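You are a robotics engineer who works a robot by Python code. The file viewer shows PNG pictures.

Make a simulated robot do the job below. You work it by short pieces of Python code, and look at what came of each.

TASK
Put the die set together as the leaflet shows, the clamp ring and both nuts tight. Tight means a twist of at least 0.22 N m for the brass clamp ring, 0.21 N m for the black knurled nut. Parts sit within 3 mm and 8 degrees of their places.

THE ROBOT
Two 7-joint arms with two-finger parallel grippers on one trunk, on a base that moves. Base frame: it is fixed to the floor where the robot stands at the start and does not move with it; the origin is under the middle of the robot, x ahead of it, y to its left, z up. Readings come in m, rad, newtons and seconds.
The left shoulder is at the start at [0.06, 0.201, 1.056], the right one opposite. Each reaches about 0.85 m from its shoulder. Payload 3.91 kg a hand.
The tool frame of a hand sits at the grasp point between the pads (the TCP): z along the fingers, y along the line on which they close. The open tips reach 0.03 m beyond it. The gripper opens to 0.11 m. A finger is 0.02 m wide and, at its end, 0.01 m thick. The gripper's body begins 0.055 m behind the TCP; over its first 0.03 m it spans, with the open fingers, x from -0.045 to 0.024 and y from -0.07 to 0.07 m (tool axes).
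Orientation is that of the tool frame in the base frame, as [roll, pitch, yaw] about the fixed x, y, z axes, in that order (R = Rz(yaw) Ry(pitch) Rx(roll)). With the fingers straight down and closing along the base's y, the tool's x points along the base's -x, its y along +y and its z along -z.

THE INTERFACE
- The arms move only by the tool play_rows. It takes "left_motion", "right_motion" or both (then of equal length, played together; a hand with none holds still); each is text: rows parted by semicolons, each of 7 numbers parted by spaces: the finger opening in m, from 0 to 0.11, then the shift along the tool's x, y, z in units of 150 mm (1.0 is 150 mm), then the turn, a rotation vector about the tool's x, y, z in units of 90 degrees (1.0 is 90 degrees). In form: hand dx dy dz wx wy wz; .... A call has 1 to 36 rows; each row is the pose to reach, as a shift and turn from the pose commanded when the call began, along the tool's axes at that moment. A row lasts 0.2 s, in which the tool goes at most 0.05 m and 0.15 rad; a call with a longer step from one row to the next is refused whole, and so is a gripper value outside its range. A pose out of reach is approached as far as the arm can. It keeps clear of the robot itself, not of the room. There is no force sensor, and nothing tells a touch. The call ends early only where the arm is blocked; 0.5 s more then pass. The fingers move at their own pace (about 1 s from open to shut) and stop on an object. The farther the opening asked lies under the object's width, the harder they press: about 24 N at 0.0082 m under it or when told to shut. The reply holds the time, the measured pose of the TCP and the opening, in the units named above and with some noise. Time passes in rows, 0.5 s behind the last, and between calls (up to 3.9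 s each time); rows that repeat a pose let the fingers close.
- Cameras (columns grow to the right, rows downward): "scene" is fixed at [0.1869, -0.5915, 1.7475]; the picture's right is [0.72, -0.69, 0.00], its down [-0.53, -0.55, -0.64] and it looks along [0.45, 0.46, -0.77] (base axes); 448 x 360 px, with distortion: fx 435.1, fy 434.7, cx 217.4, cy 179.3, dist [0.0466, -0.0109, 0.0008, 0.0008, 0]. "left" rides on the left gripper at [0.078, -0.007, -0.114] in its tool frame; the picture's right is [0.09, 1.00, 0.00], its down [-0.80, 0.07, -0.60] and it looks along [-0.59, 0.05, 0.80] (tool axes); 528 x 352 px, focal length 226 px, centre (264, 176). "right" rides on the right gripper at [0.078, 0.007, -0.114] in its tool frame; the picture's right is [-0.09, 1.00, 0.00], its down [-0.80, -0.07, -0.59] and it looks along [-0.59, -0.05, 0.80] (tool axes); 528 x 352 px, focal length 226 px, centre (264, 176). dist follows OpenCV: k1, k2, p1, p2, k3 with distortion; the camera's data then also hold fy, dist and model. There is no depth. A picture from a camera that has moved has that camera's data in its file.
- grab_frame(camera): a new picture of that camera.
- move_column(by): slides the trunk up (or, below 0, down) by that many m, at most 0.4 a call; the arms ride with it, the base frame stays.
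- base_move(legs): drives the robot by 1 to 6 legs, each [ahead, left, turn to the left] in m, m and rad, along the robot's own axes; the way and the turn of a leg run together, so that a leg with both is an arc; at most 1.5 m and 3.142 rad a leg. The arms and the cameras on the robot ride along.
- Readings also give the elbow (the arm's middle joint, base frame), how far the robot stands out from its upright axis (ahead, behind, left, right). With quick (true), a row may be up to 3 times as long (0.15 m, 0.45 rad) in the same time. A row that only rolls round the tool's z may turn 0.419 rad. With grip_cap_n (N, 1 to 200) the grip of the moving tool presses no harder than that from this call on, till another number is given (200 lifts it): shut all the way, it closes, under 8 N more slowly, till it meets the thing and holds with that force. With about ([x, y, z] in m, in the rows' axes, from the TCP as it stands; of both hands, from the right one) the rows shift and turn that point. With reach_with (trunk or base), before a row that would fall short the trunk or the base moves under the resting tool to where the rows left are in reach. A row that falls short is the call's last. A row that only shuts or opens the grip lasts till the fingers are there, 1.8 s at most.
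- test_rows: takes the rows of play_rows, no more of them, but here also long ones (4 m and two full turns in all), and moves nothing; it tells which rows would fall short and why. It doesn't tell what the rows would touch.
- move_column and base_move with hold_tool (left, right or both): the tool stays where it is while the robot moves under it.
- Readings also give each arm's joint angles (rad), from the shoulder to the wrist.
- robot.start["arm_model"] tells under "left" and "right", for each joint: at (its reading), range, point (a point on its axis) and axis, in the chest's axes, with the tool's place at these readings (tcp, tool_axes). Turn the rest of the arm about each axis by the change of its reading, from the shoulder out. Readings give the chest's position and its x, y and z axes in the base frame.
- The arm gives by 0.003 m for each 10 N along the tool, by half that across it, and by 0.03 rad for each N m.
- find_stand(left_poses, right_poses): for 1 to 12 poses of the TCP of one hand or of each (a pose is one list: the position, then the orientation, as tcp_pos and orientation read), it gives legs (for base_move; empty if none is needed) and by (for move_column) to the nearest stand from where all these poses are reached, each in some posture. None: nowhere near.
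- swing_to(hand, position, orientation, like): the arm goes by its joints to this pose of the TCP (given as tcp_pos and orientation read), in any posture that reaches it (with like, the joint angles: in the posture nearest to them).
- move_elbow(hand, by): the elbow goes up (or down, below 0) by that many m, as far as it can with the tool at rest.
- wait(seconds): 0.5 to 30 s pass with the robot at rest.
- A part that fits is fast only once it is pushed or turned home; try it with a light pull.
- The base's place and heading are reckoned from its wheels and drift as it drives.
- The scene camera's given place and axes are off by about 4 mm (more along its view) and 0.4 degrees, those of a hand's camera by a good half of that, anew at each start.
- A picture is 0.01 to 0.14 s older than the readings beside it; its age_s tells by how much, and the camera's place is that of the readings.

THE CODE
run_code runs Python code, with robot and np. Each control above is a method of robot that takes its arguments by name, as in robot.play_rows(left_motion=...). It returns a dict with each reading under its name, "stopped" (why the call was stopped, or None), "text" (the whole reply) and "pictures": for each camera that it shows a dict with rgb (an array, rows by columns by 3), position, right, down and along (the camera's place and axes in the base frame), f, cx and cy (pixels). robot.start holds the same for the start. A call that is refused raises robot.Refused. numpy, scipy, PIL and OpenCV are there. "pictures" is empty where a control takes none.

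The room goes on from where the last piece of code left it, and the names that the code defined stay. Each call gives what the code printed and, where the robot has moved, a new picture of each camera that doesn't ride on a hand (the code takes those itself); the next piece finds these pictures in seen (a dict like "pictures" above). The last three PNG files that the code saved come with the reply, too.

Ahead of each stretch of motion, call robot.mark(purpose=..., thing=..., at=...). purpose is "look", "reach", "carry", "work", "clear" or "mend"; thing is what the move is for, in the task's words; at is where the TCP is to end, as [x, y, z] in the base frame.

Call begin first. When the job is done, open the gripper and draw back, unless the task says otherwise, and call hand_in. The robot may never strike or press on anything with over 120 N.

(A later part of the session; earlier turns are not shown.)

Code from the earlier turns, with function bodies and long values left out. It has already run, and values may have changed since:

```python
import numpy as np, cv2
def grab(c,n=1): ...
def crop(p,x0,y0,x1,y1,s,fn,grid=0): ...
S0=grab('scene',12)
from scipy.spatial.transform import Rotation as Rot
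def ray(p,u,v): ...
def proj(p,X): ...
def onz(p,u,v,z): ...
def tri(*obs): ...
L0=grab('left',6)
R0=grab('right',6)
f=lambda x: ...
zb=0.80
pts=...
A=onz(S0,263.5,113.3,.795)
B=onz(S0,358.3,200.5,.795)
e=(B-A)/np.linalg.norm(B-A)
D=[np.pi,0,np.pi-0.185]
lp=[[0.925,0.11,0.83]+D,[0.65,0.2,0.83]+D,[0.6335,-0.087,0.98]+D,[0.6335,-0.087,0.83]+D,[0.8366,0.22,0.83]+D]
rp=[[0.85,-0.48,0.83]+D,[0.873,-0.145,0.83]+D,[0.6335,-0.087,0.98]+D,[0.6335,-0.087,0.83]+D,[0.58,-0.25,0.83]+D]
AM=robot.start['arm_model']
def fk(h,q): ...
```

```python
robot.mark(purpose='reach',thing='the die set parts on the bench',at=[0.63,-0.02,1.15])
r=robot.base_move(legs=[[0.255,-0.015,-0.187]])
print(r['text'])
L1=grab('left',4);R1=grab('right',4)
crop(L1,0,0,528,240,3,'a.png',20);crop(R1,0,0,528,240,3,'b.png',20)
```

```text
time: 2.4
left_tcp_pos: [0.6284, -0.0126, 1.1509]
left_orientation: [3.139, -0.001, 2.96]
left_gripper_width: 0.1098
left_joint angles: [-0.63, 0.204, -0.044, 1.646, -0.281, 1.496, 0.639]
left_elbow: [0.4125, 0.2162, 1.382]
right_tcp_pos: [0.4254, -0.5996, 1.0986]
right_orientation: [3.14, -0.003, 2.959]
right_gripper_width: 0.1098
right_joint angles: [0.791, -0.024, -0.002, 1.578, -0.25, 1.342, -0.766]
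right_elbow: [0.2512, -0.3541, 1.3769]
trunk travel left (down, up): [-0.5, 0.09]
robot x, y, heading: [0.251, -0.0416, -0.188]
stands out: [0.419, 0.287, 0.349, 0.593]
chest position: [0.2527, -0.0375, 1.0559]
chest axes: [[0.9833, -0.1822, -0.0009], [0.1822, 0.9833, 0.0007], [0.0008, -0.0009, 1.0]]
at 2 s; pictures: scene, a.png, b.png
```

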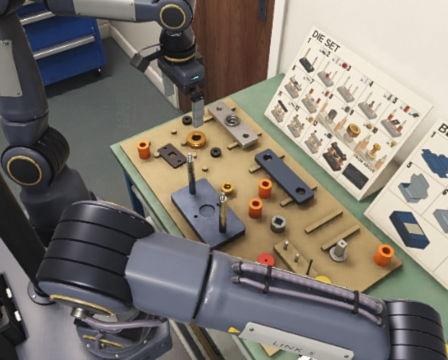

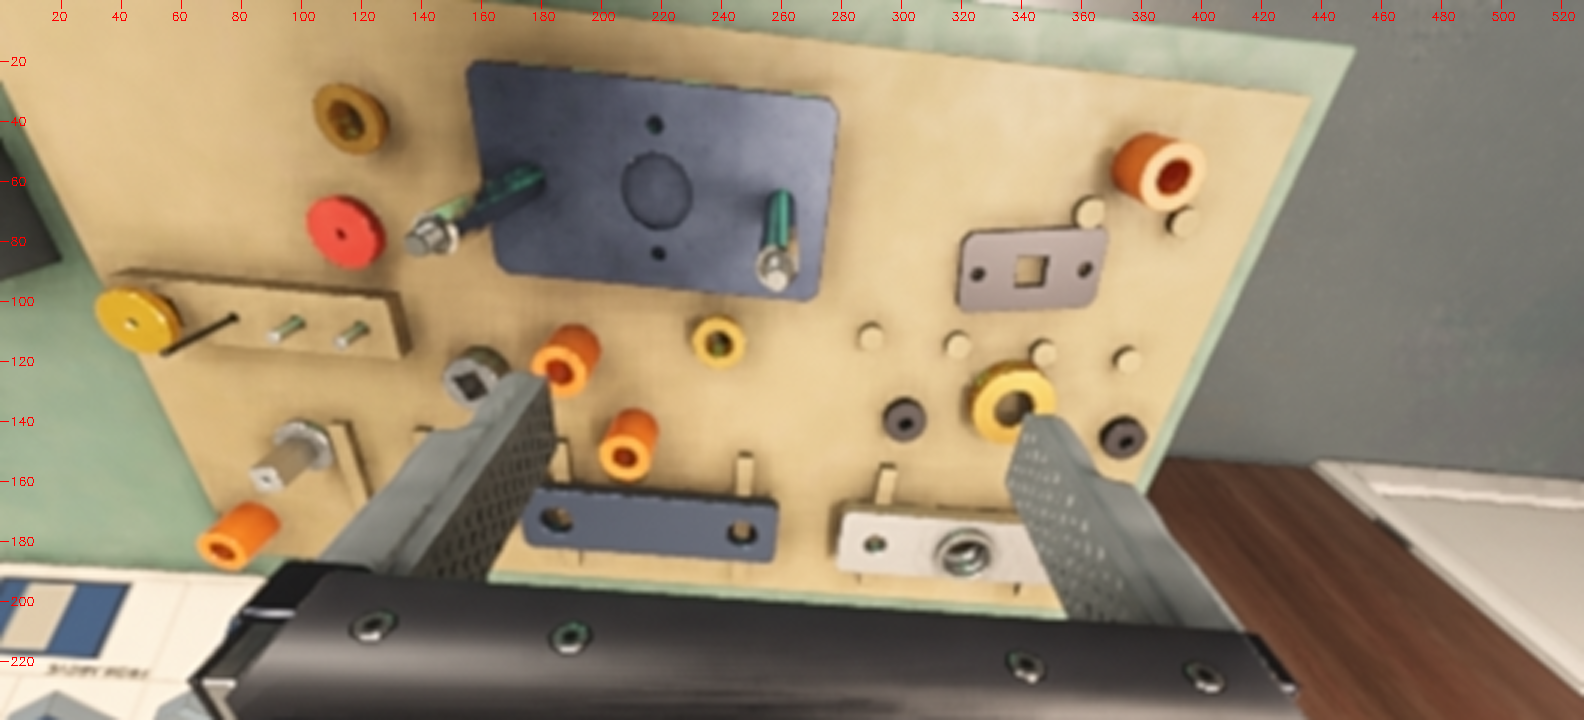

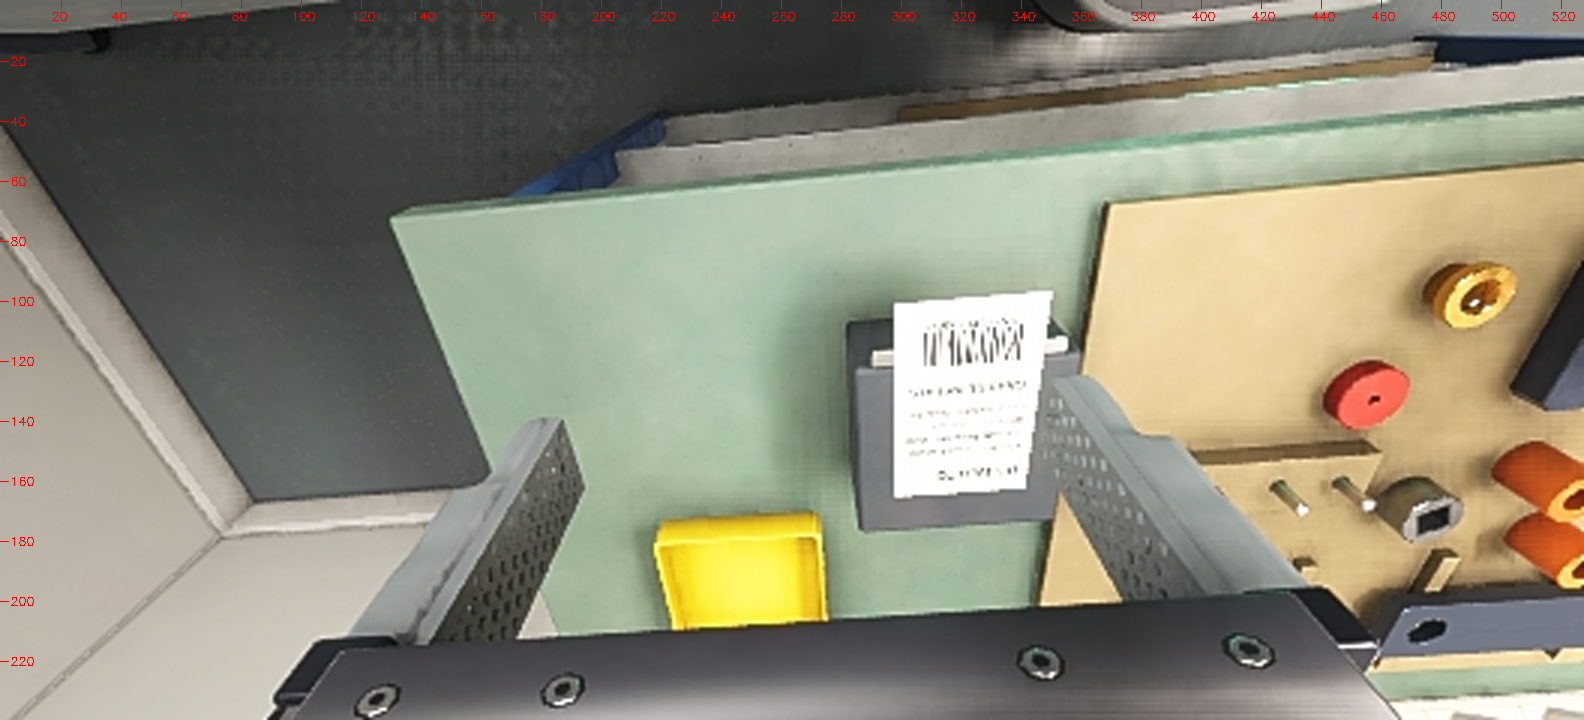

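```python
ps=[robot.grab_frame(camera='right') for i in range(6)]
print(ps[0]['text'],ps[0]['taken'])
for q in ps: p=q['pictures']['right']; print(p['position'],p['along'],p['right'])
TH=-0.187
RT=Rot.from_euler('z',TH).as_matrix()
def W(x,y,z): return RT@np.array([x,y,z])
def Tt(p): return RT.T@np.array(p)
RD=np.diag([-1.,1,-1])
def ori(yaw=0,tilt=0,roll=0):
    return Rot.from_euler('z',TH+np.radians(yaw)).as_matrix()@Rot.from_euler('y',-np.radians(tilt)).as_matrix()@Rot.from_euler('x',np.radians(roll)).as_matrix()@RD
def meas(r,h): return np.array(r[h+'_tcp_pos']),Rot.from_euler('xyz',r[h+'_orientation']).as_matrix()
last=r
for h,P in (('left',L1),('right',R1)):
    p,R=meas(r,h); print(h,R.T@(P['position']-p),R.T@P['right'],R.T@P['down'],R.T@P['along'])
print(r['right_tcp_pos'],r['right_orientation'])
```

```text
taken 
[ 0.3511 -0.5796  1.2129] [ 0.5715 -0.1583 -0.8051] [0.2682 0.9634 0.0009]
[ 0.3511 -0.5796  1.2129] [ 0.5715 -0.1583 -0.8051] [0.2682 0.9634 0.0009]
[ 0.3511 -0.5796  1.2129] [ 0.5715 -0.1583 -0.8051] [0.2682 0.9634 0.0009]
[ 0.3511 -0.5796  1.2129] [ 0.5715 -0.1583 -0.8051] [0.2682 0.9634 0.0009]
[ 0.3511 -0.5796  1.2129] [ 0.5715 -0.1583 -0.8051] [0.2682 0.9634 0.0009]
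[ 0.3511 -0.5796  1.2129] [ 0.5715 -0.1583 -0.8051] [0.2682 0.9634 0.0009]
left [ 0.0771 -0.01   -0.1144] [ 0.0868  0.9962 -0.    ] [-0.8023  0.07   -0.5929] [-0.5907  0.0515  0.8052]
right [ 0.077   0.0064 -0.1141] [-0.0888  0.9961  0.0004] [-0.8002 -0.0711 -0.5956] [-0.5932 -0.0532  0.8032]
[0.4254, -0.5996, 1.0986] [3.14, -0.003, 2.959]
at 2 s; pictures: none, as the robot has not moved
```

```python
from scipy.spatial.transform import Slerp
def mount(h):
    s=1 if h=='right' else -1; a=np.radians(36.43)
    Rz=Rot.from_euler('z',s*0.0888).as_matrix()
    Rc=Rz@np.array([[0,1,0],[-np.cos(a),0,-np.sin(a)],[-np.sin(a),0,np.cos(a)]]).T
    return Rz@np.array([0.0783,0,-0.1141]),Rc
MT={h:mount(h) for h in('left','right')}
def tool_from_cam(h,P):
    t,Rc=MT[h]; Rw=np.array([P['right'],P['down'],P['along']]).T
    R=Rot.from_matrix(Rw@Rc.T).as_matrix(); return np.array(P['position'])-R@t,R
def cam_from_tool(h,p,R):
    t,Rc=MT[h]; Rw=R@Rc
    return dict(position=p+R@t,right=Rw[:,0],down=Rw[:,1],along=Rw[:,2],f=226.3,cx=264.,cy=176.)
cmd={'left':tool_from_cam('left',L1),'right':tool_from_cam('right',R1)}
gw={'left':0.11,'right':0.11}
for h in cmd: print(h,cmd[h][0],Rot.from_matrix(cmd[h][1]).as_euler('xyz'))
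def plan(h,wps,v=0.04,w=0.13,blend=0.04,vend=None,start=None,g0=None,acc=0.5):
    """wps: list of (p,R,grip). returns list of (p,R,g), rounded corners, eased ends"""
    p0,R0_=start if start is not None else cmd[h]
    K=[(np.array(p0,float),R0_,gw[h] if g0 is None else g0)]
    for p,R,g in wps: K.append((np.array(p,float) if p is not None else K[-1][0],R if R is not None else K[-1][1],g if g is not None else K[-1][2]))
    P=[];Q=[];G=[]
    for (a,Ra,ga),(b,Rb,gb) in zip(K[:-1],K[1:]):
        rv=Rot.from_matrix(Ra.T@Rb).as_rotvec(); n=max(2,int(max(np.linalg.norm(b-a)/0.001,np.linalg.norm(rv)/(0.001*w/v))))
        s=np.arange(n)/n
        P.append(a+np.outer(s,b-a)); Q.append((Rot.from_matrix(Ra)*Rot.from_rotvec(np.outer(s,rv))).as_quat()); G.append(ga+s*(gb-ga))
    P=np.vstack(P+[K[-1][0]]);Q=np.vstack(Q+[Rot.from_matrix(K[-1][1]).as_quat()]);G=np.hstack(G+[K[-1][2]])
    for i in range(1,len(Q)):
        if Q[i]@Q[i-1]<0: Q[i]*=-1
    N=len(P);m=int(blend/0.001/2);P2=P.copy();Q2=Q.copy()
    for i in range(N):
        k=min(m,i,N-1-i); P2[i]=P[i-k:i+k+1].mean(0);Q2[i]=Q[i-k:i+k+1].mean(0)
    Q2/=np.linalg.norm(Q2,axis=1)[:,None]; RR=Rot.from_quat(Q2)
    ds=np.maximum(np.linalg.norm(np.diff(P2,axis=0),axis=1)/v,(RR[:-1].inv()*RR[1:]).magnitude()/w)+1e-9
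    S=np.r_[0,np.cumsum(ds)]; tot=S[-1]
    n=1
    while True:
        i=np.arange(n); sp=np.minimum(1,np.minimum((i+1)*acc,(n-i)*(acc if vend is None else vend)))
        if sp.sum()>=tot: break
        n+=1
    ss=np.cumsum(sp)/sp.sum()*tot; out=[]
    for s in ss:
        x=np.interp(s,S,np.arange(N)); i=min(int(x),N-2); a=x-i
        q=Q2[i]*(1-a)+Q2[i+1]*a
        out.append((P2[i]*(1-a)+P2[i+1]*a,Rot.from_quat(q).as_matrix(),G[i]*(1-a)+G[i+1]*a))
    out[-1]=K[-1]
    return out
def rows(h,seq,ref=None):
    p0,R0_=ref if ref is not None else cmd[h]; L=[]
    for p,R,g in seq:
        d=R0_.T@(p-p0)/0.15; rv=Rot.from_matrix(R0_.T@R).as_rotvec()/(np.pi/2)
        L.append('%.5f %.6f %.6f %.6f %.6f %.6f %.6f'%(g,*d,*rv))
    return '; '.join(L)
def test(h,seq):
    if len(seq)>36: seq=[seq[int(round(i))] for i in np.linspace(0,len(seq)-1,36)]
    t=robot.test_rows(**{h+'_motion':rows(h,seq)}); print(t['text']); return t
LOG=[]
def play(seqs,show=True,**kw):
    global last
    n=max(len(s) for s in seqs.values())
    seqs={h:list(s)+[s[-1]]*(n-len(s)) for h,s in seqs.items()}
    for i in range(0,n,36):
        r=robot.play_rows(**{h+'_motion':rows(h,s[i:i+36]) for h,s in seqs.items()},**kw); last=r
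        for h,s in seqs.items():
            e=s[i:i+36][-1]; cmd[h]=(e[0].copy(),e[1].copy()); gw[h]=e[2]
        if r['stopped']:
            print('STOPPED',r['stopped']);print(r['text']);break
    if show:
        for h in seqs:
            p,R=meas(r,h); print(h,'t=%.1f'%r['time'],'T',Tt(p),'err mm',Tt(p-cmd[h][0])*1000,'rot',Tt(Rot.from_matrix(R@cmd[h][1].T).as_rotvec()),'grip',r[h+'_gripper_width'],'q',r[h+'_joint angles'],'col',r['trunk travel left (down, up)'])
    return r
LF=np.array([[1.046,0.082,0.795],[0.966,-0.338,0.795],[1.116,-0.366,1.059],[1.196,0.0535,1.057]])
print([Tt(x) for x in LF])
for pos,tl in [((0.99,0.03,1.04),45),((1.0,0.03,1.06),50),((0.97,0.03,1.0),50),((0.98,0.03,1.02),55),((0.96,0.03,0.95),45)]:
    p=W(*pos);R=ori(-5,tl);C=cam_from_tool('right',p,R)
    nrm=np.cross(LF[1]-LF[0],LF[3]-LF[0]);nrm/=np.linalg.norm(nrm)
    print(pos,tl,proj(C,LF).round().tolist(),'tip dist',(p+0.03*R[:,2]-LF[0])@nrm,'cam',(C['position']-LF[0])@nrm)
    test('right',plan('right',[(p,R,None)]))
```

```text
left [ 0.6286 -0.0159  1.1512] [ 3.1391 -0.0021  2.9582]
right [ 0.4265 -0.6005  1.0987] [ 3.1406 -0.0009  2.9589]
[array([1.0125, 0.275 , 0.795 ]), array([ 1.012 , -0.1525,  0.795 ]), array([ 1.1646, -0.1521,  1.059 ]), array([1.1652, 0.2749, 1.057 ])]
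(0.99, 0.03, 1.04) 45 [[582.0, -190.0], [68.0, -56.0], [160.0, 213.0], [487.0, 189.0]] tip dist 0.11361511939784047 cam 0.2718178353714711
every row is in reach
(1.0, 0.03, 1.06) 50 [[647.0, -310.0], [33.0, -123.0], [156.0, 188.0], [488.0, 161.0]] tip dist 0.11449477603446002 cam 0.26870904063342554
every row is in reach
(0.97, 0.03, 1.0) 50 [[597.0, -144.0], [69.0, -24.0], [169.0, 226.0], [475.0, 210.0]] tip dist 0.1102044373447336 cam 0.26441870194369915
every row is in reach
(0.98, 0.03, 1.02) 55 [[661.0, -250.0], [35.0, -83.0], [165.0, 202.0], [476.0, 183.0]] tip dist 0.11130854305158734 cam 0.26035676865943624
every row is in reach
(0.96, 0.03, 0.95) 45 [[567.0, -40.0], [91.0, 47.0], [171.0, 272.0], [482.0, 261.0]] tip dist 0.09421971251632143 cam 0.2524224284899519
every row is in reach
at 2 s; pictures: scene
```

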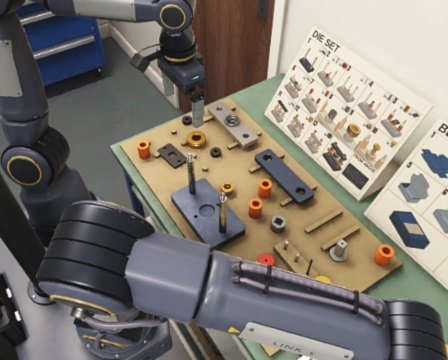

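```python
for pos,tl in [((1.01,0.05,1.035),40),((0.96,0.05,0.93),38)]:
    p=W(*pos);R=ori(-5,tl);C=cam_from_tool('right',p,R)
    print(pos,tl,proj(C,LF).round().tolist(),'tip dist',(p+0.03*R[:,2]-LF[0])@nrm,'cam',(C['position']-LF[0])@nrm)
sR=plan('right',[(W(0.85,-0.1,1.09),ori(-3,25),None),(W(1.01,0.05,1.035),ori(-5,40),None)],blend=0.12,v=0.045)
sL=plan('left',[(W(0.69,0.33,1.03),ori(0,0),None)])
t1=test('right',sR);t2=test('left',sL)
if 'every row' in t1['text'] and 'every row' in t2['text']:
    robot.mark(purpose='look',thing='the die set leaflet',at=W(1.01,0.05,1.035).tolist())
    play({'right':sR,'left':sL})
    R2=grab('right',8);L2=grab('left',8)
    Q=dict(R2);Q['rgb']=R2['rgb'][:230][::-1,::-1]
    crop(Q,0,0,290,230,5,'a.png');crop(Q,240,0,528,230,5,'b.png');crop(L2,0,0,528,230,3,'c.png',20)
```

```text
(1.01, 0.05, 1.035) 40 [[548.0, -174.0], [49.0, -44.0], [136.0, 229.0], [486.0, 204.0]] tip dist 0.09460956638639885 cam 0.2555927915949884
(0.96, 0.05, 0.93) 38 [[524.0, 10.0], [85.0, 84.0], [153.0, 309.0], [483.0, 302.0]] tip dist 0.0853101911658901 cam 0.24706234312418854
every row is in reach
every row is in reach
right t=7.1 T [1.0084 0.0508 1.0348] err mm [-1.5573  0.7667 -0.2   ] rot [ 0.0014  0.002  -0.0043] grip 0.1098 q [-0.398, 1.262, 0.272, 0.518, -1.04, 1.028, 0.798] col [-0.5, 0.09]
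left t=7.1 T [0.6898 0.3323 1.0312] err mm [-0.1603  2.3435  1.2   ] rot [0.0016 0.001  0.0054] grip 0.1098 q [-0.122, 0.274, -0.305, 1.688, -0.29, 1.147, -0.056] col [-0.5, 0.09]
at 7 s; pictures: scene, a.png, b.png, c.png
```

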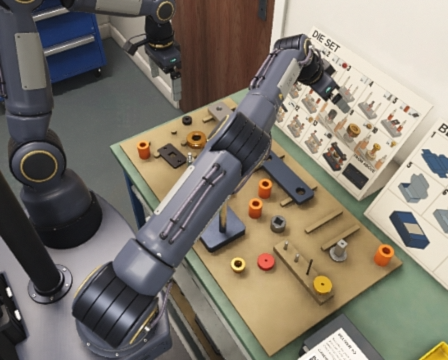

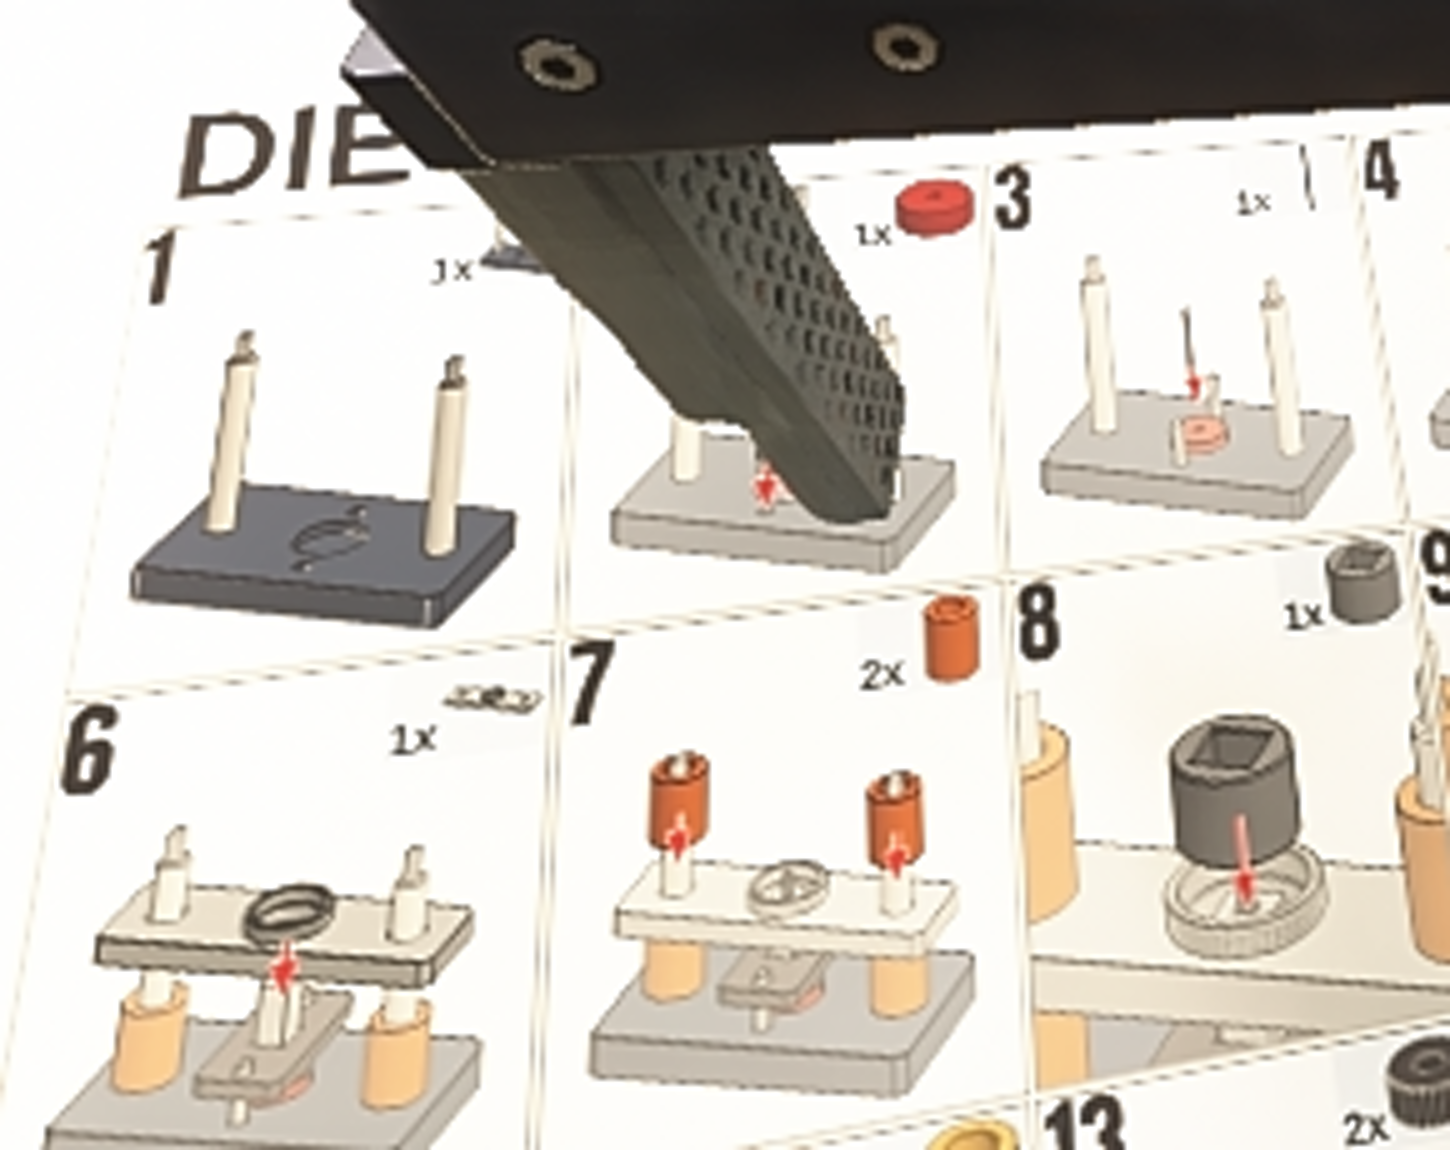

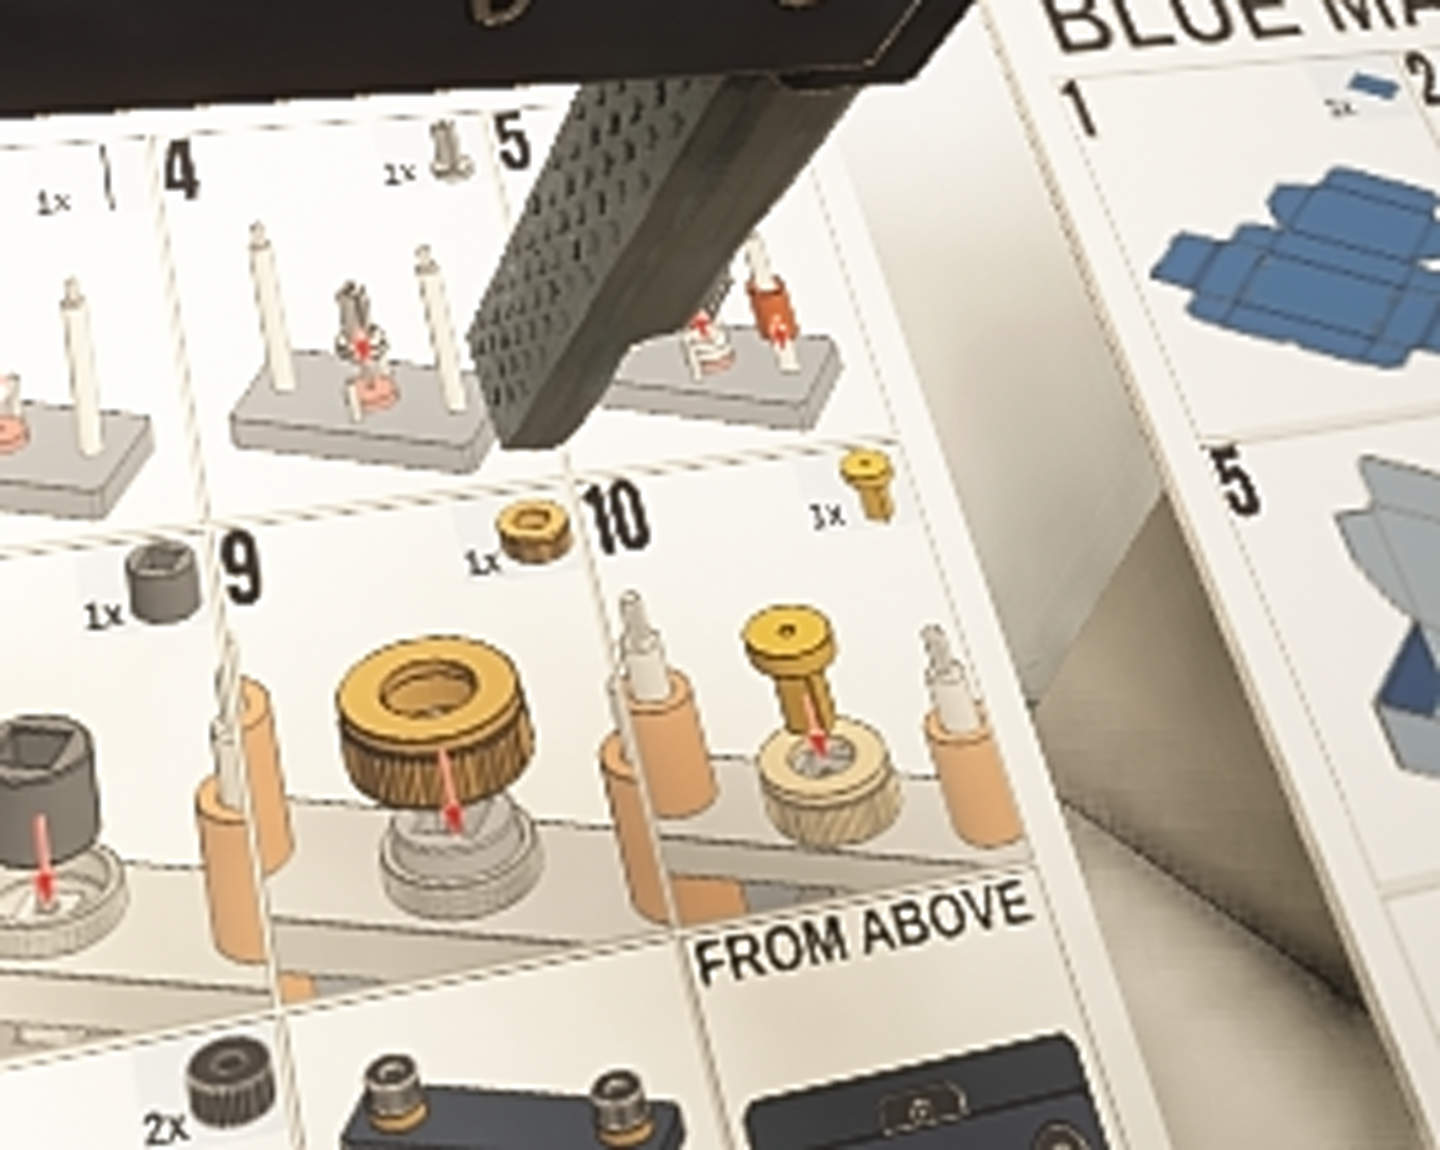

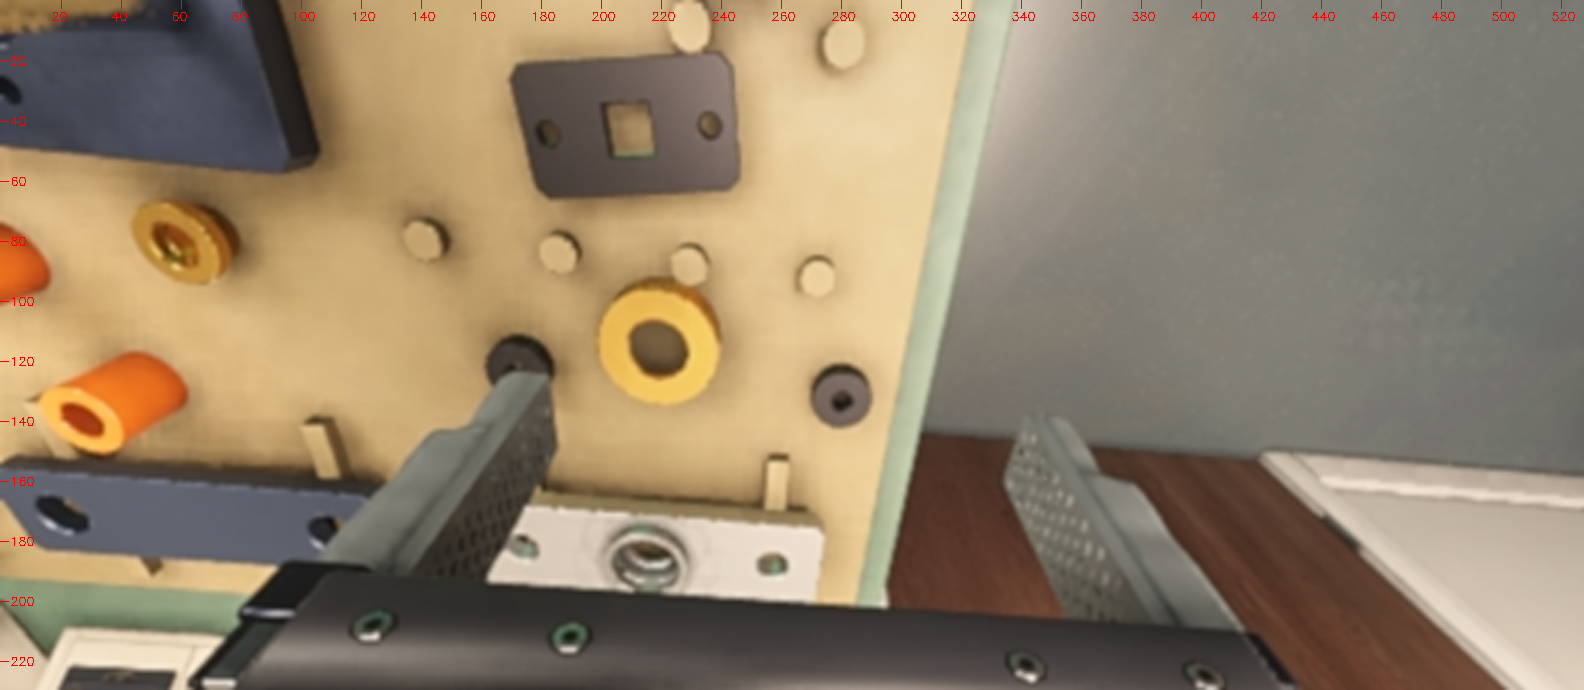

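```python
sR=plan('right',[(W(0.965,0.04,0.94),ori(-5,38),0.03)])
t1=test('right',sR)
if 'every row' in t1['text']:
    robot.mark(purpose='look',thing='the die set leaflet',at=W(0.965,0.04,0.94).tolist())
    play({'right':sR})
    R3=grab('right',8)
    Q=dict(R3);Q['rgb']=R3['rgb'][:230][::-1,::-1]
    crop(Q,0,0,290,230,5,'a.png');crop(Q,240,0,528,230,5,'b.png')
```

```text
every row is in reach
right t=9.1 T [0.9635 0.0433 0.9402] err mm [-1.45    3.2902  0.2   ] rot [ 0.0015  0.0031 -0.0043] grip 0.0303 q [-0.346, 1.187, 0.204, 0.955, -1.171, 0.82, 1.122] col [-0.5, 0.09]
at 9 s; pictures: scene, a.png, b.png
```

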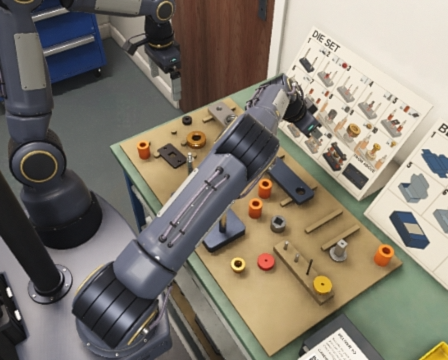

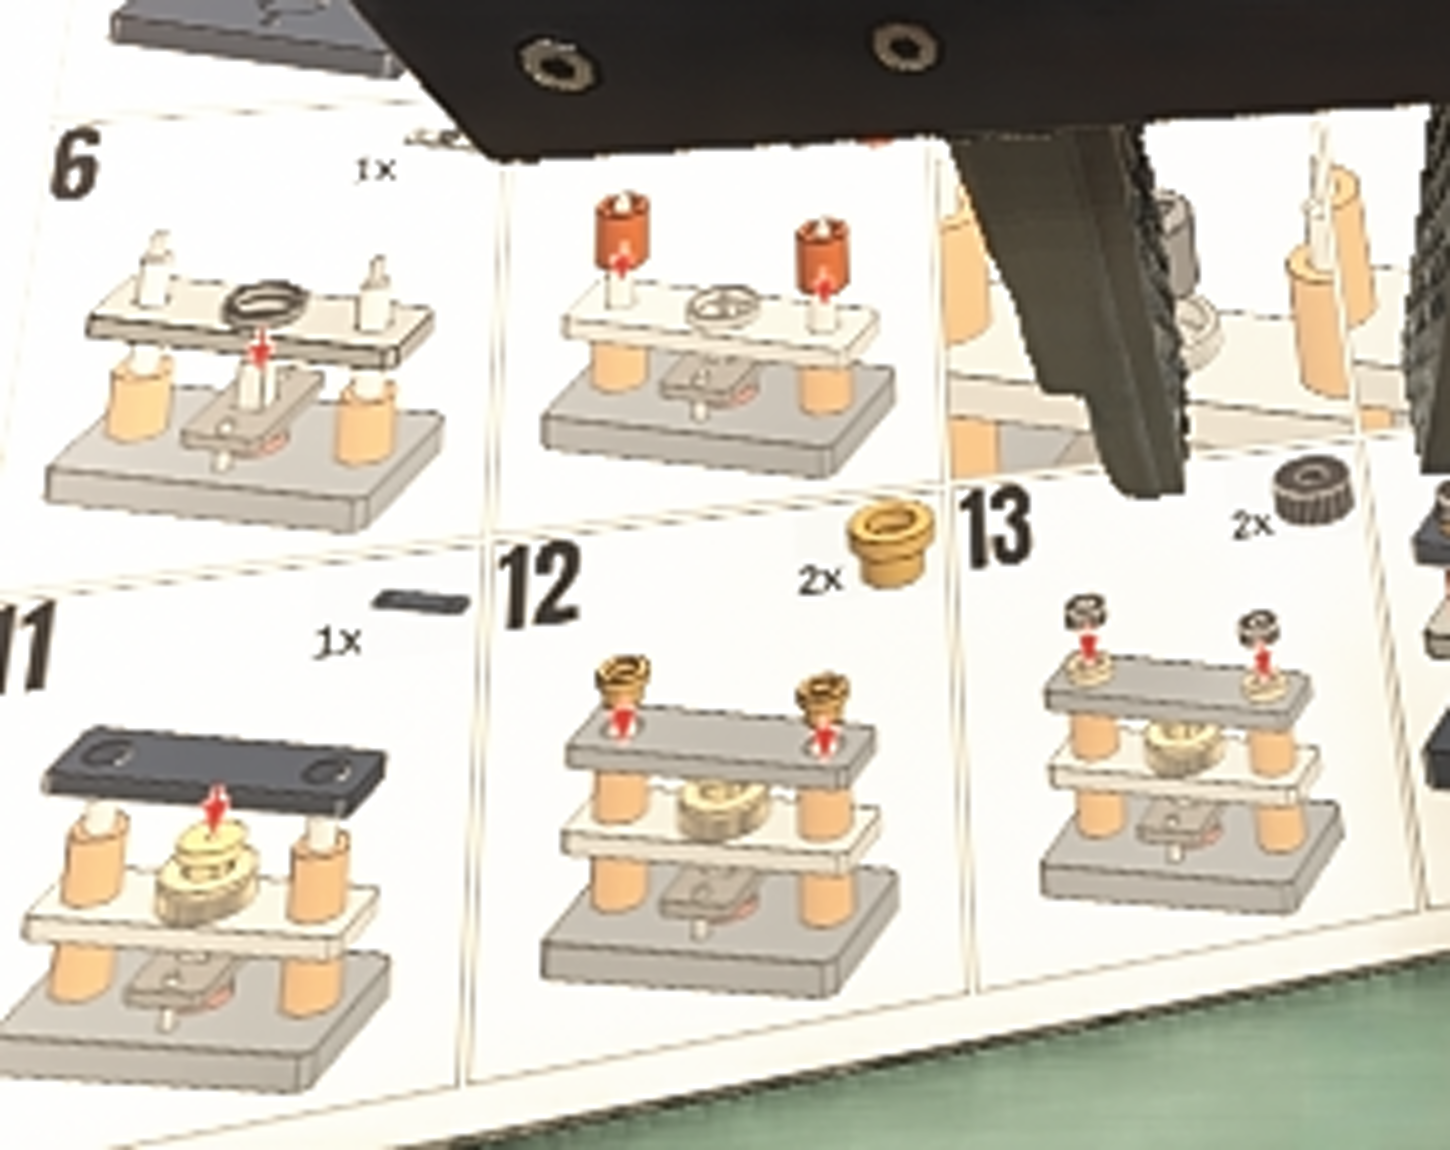

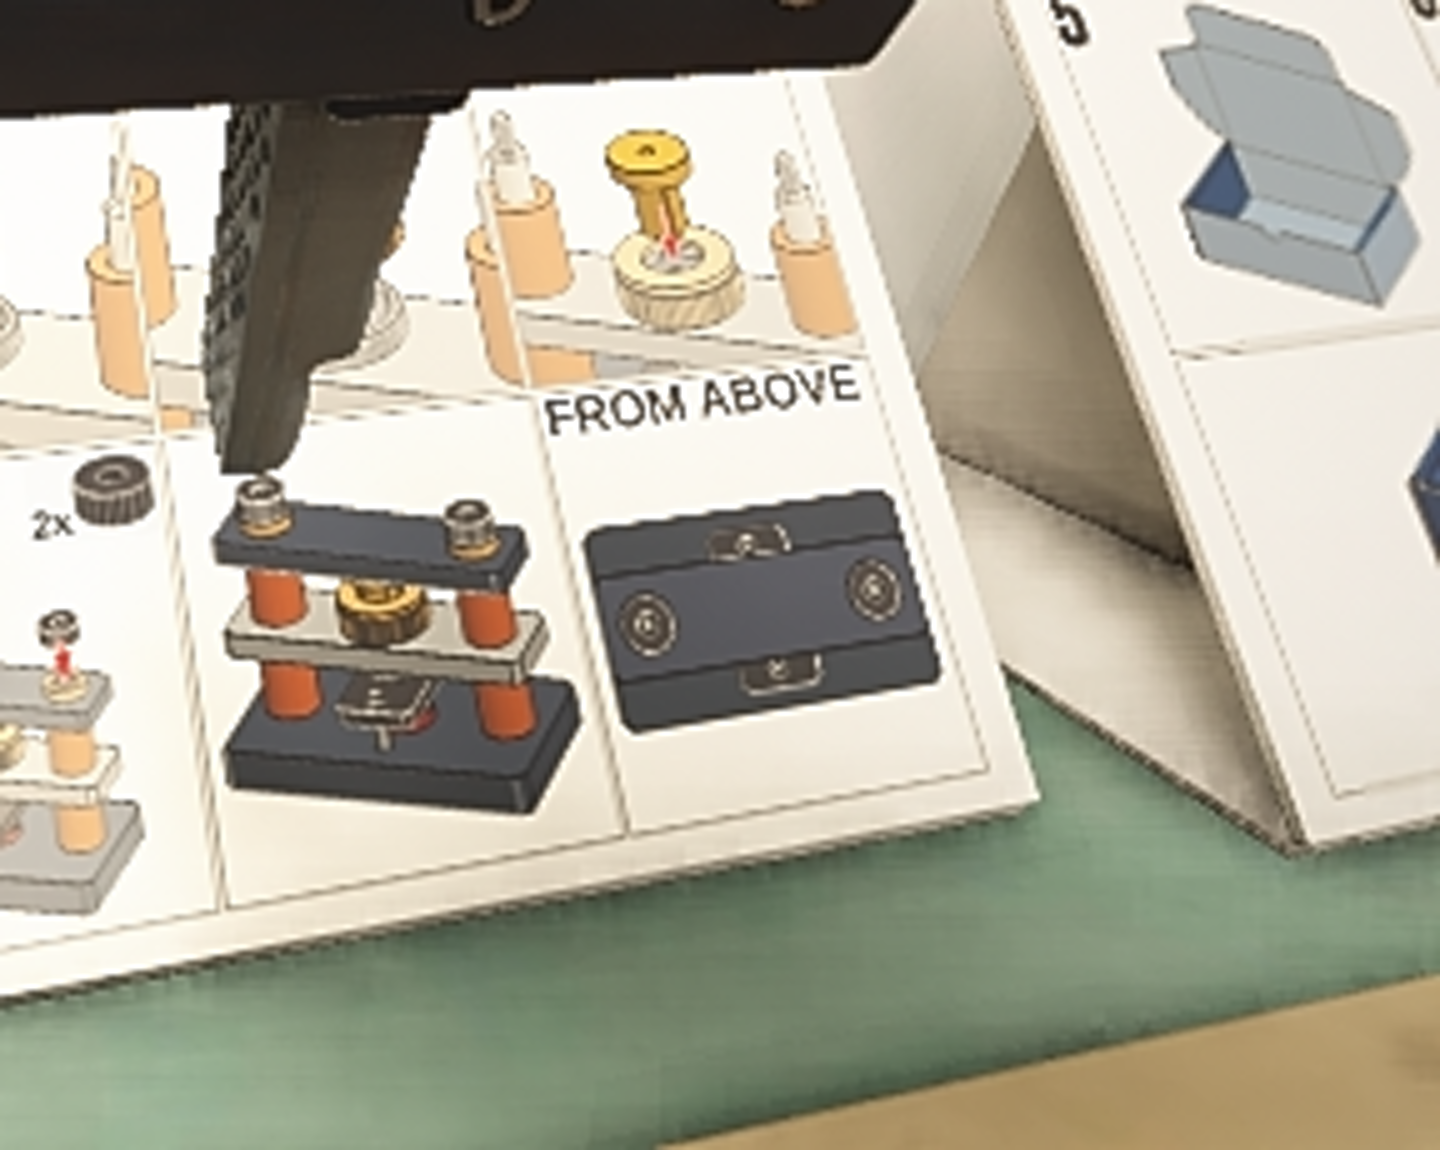

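```python
for h,P,rr in(('right',R3,last),('left',L2,last)):
    p,R=tool_from_cam(h,P);pm,Rm=meas(rr,h);print(h,(p-pm)*1000,Rot.from_matrix(R@Rm.T).as_rotvec())
S3=grab('scene',10)
crop(S0,0,10,90,170,7,'a.png',10)
crop(S3,120,0,220,110,10,'b.png',10)
crop(S3,255,60,345,150,11,'c.png',10)
print(tri((S0,189.3,153.3),(L1,258.3,91.5)),tri((S0,222.5,193),(L1,139,80.5)))
print(tri((S0,195.2,216),(L1,217.8,41.2)),tri((S0,217.5,204.2),(L1,219,84.2)))
print(tri((S0,265.5,260),(L1,113.2,77.6),(R1,457.3,133.2)))
print(tri((L1,113.2,77.6),(R1,457.3,133.2)))
```

```text
right [ 0.0232 -0.397   0.5249] [-0.001  -0.0001  0.0004]
left [ 0.2736 -0.289  -0.0822] [-0.002   0.0017 -0.0026]
(array([ 0.6343, -0.0242,  0.9847]), [4.9, 4.9]) (array([ 0.6089, -0.1648,  0.9807]), [4.7, 4.7])
(array([ 0.5885, -0.0886,  0.8362]), [3.7, 3.7]) (array([ 0.6557, -0.101 ,  0.8348]), [3.9, 3.9])
(array([ 0.6254, -0.2908,  0.8305]), [7.6, 2.9, 5.4])
(array([ 0.623 , -0.2866,  0.8322]), [0.3, 0.3])
at 9 s; pictures: a.png, b.png, c.png
```

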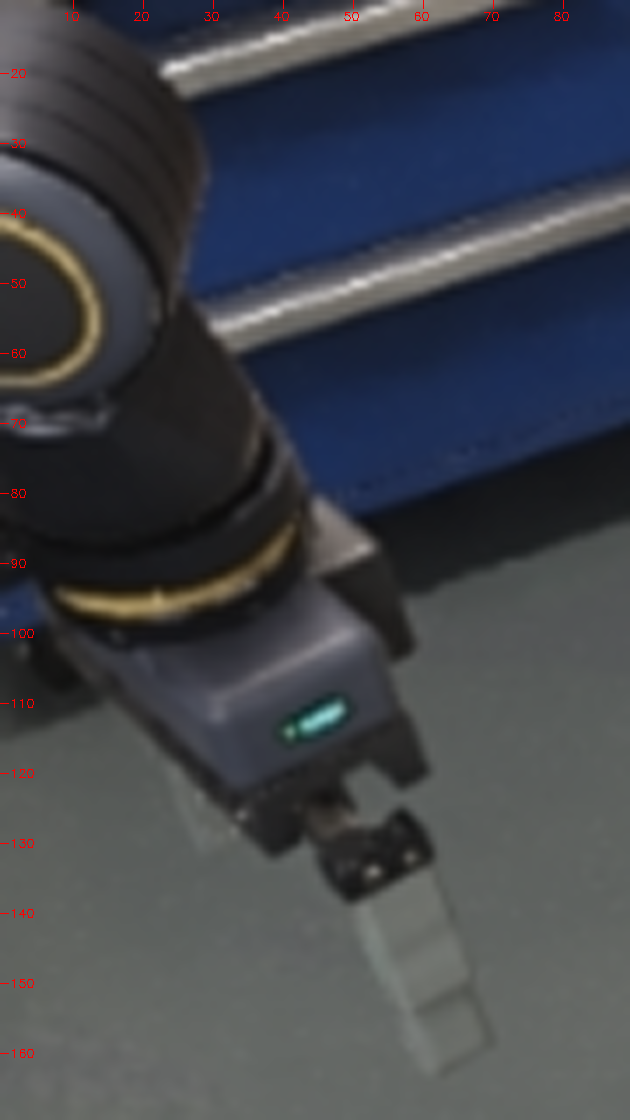

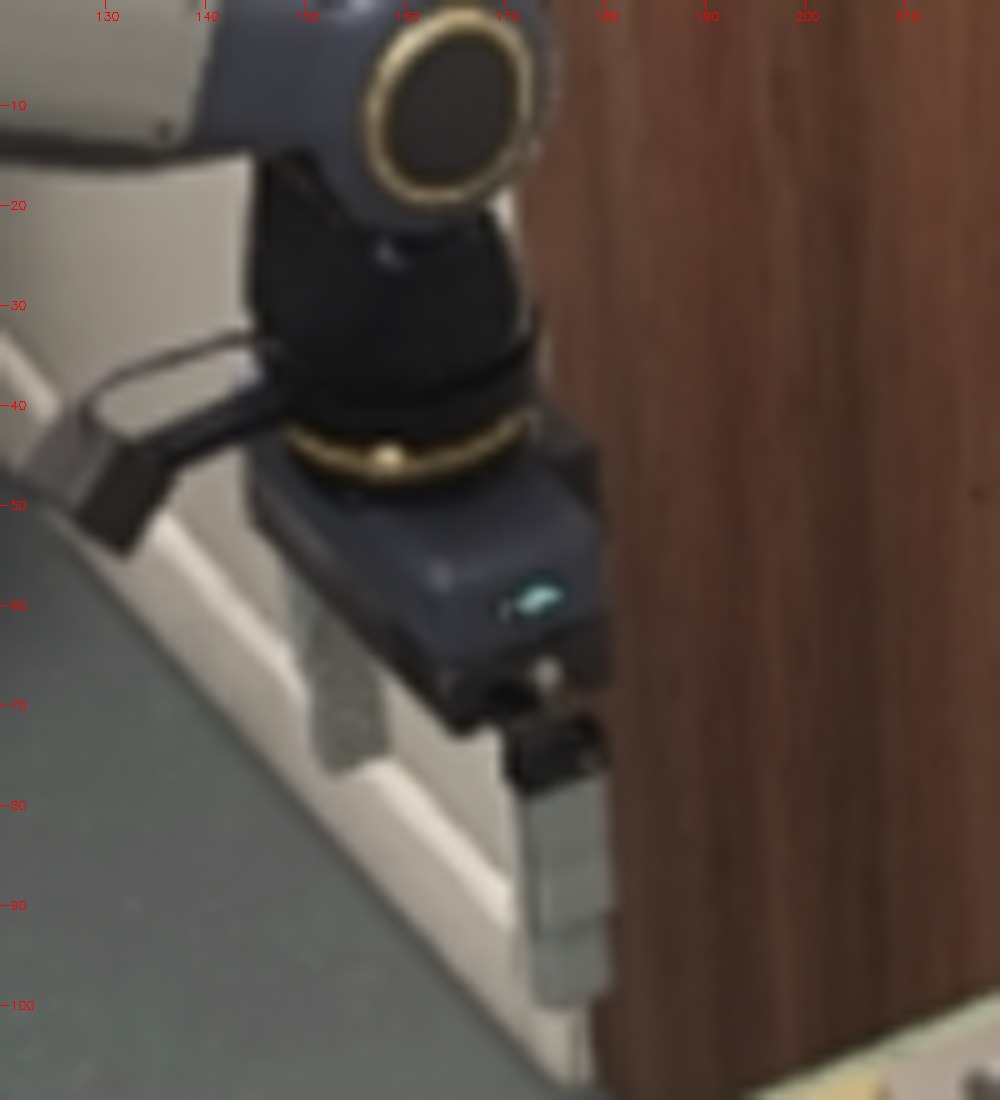

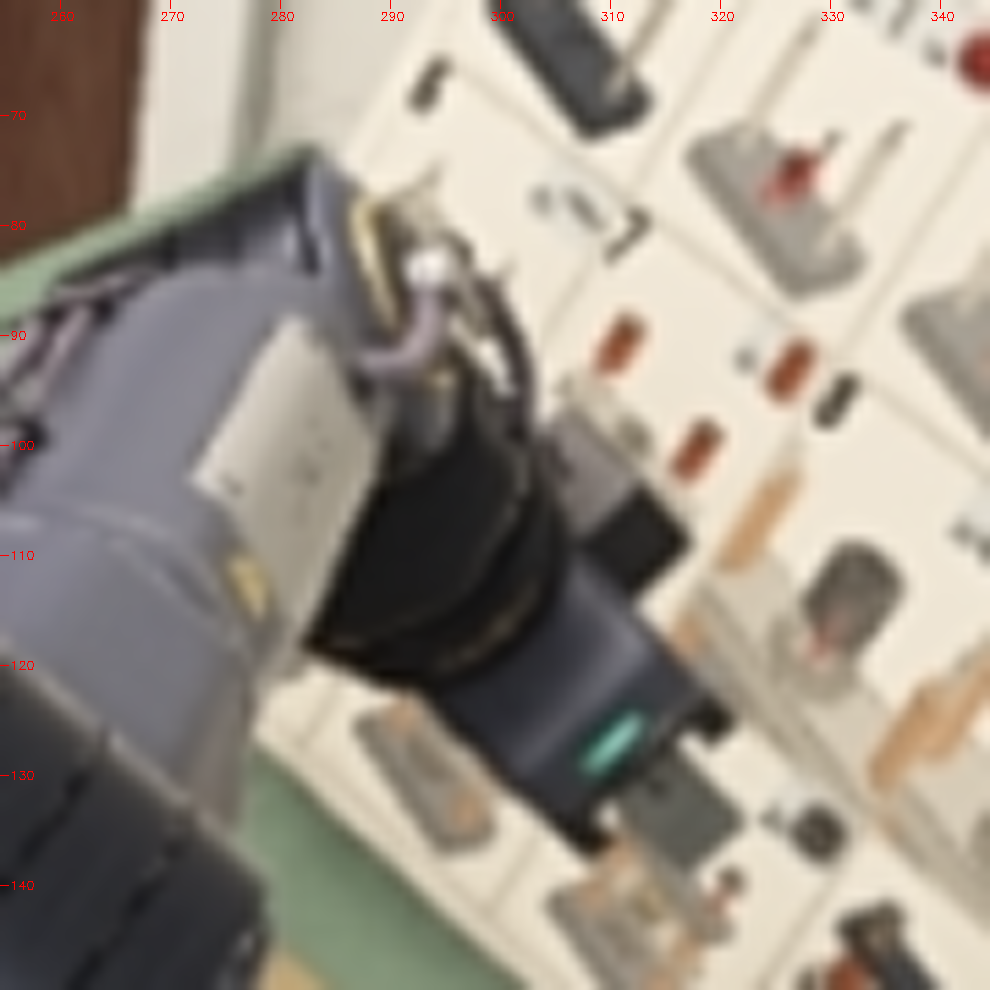

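```python
CT={h:cam_from_tool(h,np.zeros(3),np.eye(3)) for h in MT}
def onplane(p,u,v,ax,val):
    o,d=ray(p,u,v); return o+d*(val-o[ax])/d[ax]
for uv in [(113,217),(432,197),(80,264),(88,272),(469,245),(457,253),(25,350),(527,321),(126,233),(416,216)]:
    print(uv,onplane(CT['right'],*uv,0,0.024))
crop(R3,200,100,340,220,10,'a.png',10)
crop(R0,140,110,400,220,6,'b.png',10)
for w in (0.1098,0.0303):
    print(w,[proj(CT['right'],[x,s*w/2,0.03]).round(1).tolist() for s in(-1,1) for x in(0.01,-0.01)])
print(proj(CT['right'],[[0,0,0],[0,0,0.03],[0,0,0.05],[0,0,0.08],[0,0,0.15]]))
```

```text
(113, 217) [ 0.024  -0.0512 -0.0586]
(432, 197) [ 0.024   0.0571 -0.0588]
(80, 264) [ 0.024  -0.0509 -0.0768]
(88, 272) [ 0.024  -0.0467 -0.0795]
(469, 245) [ 0.024   0.0557 -0.0774]
(457, 253) [ 0.024   0.0513 -0.0795]
(25, 350) [ 0.024  -0.0493 -0.0972]
(527, 321) [ 0.024   0.0543 -0.0951]
(126, 233) [ 0.024  -0.0426 -0.0663]
(416, 216) [ 0.024   0.0481 -0.0664]
0.1098 [[[185.1, 138.1]], [[192.9, 161.9]], [[343.2, 125.2]], [[340.0, 150.7]]]
0.0303 [[[241.0, 133.6]], [[245.0, 158.0]], [[284.6, 130.0]], [[285.6, 154.9]]]
[[264.     168.214 ]
 [264.     144.5518]
 [264.     132.3316]
 [264.     117.6398]
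 [264.      94.0089]]
at 9 s; pictures: a.png, b.png
```

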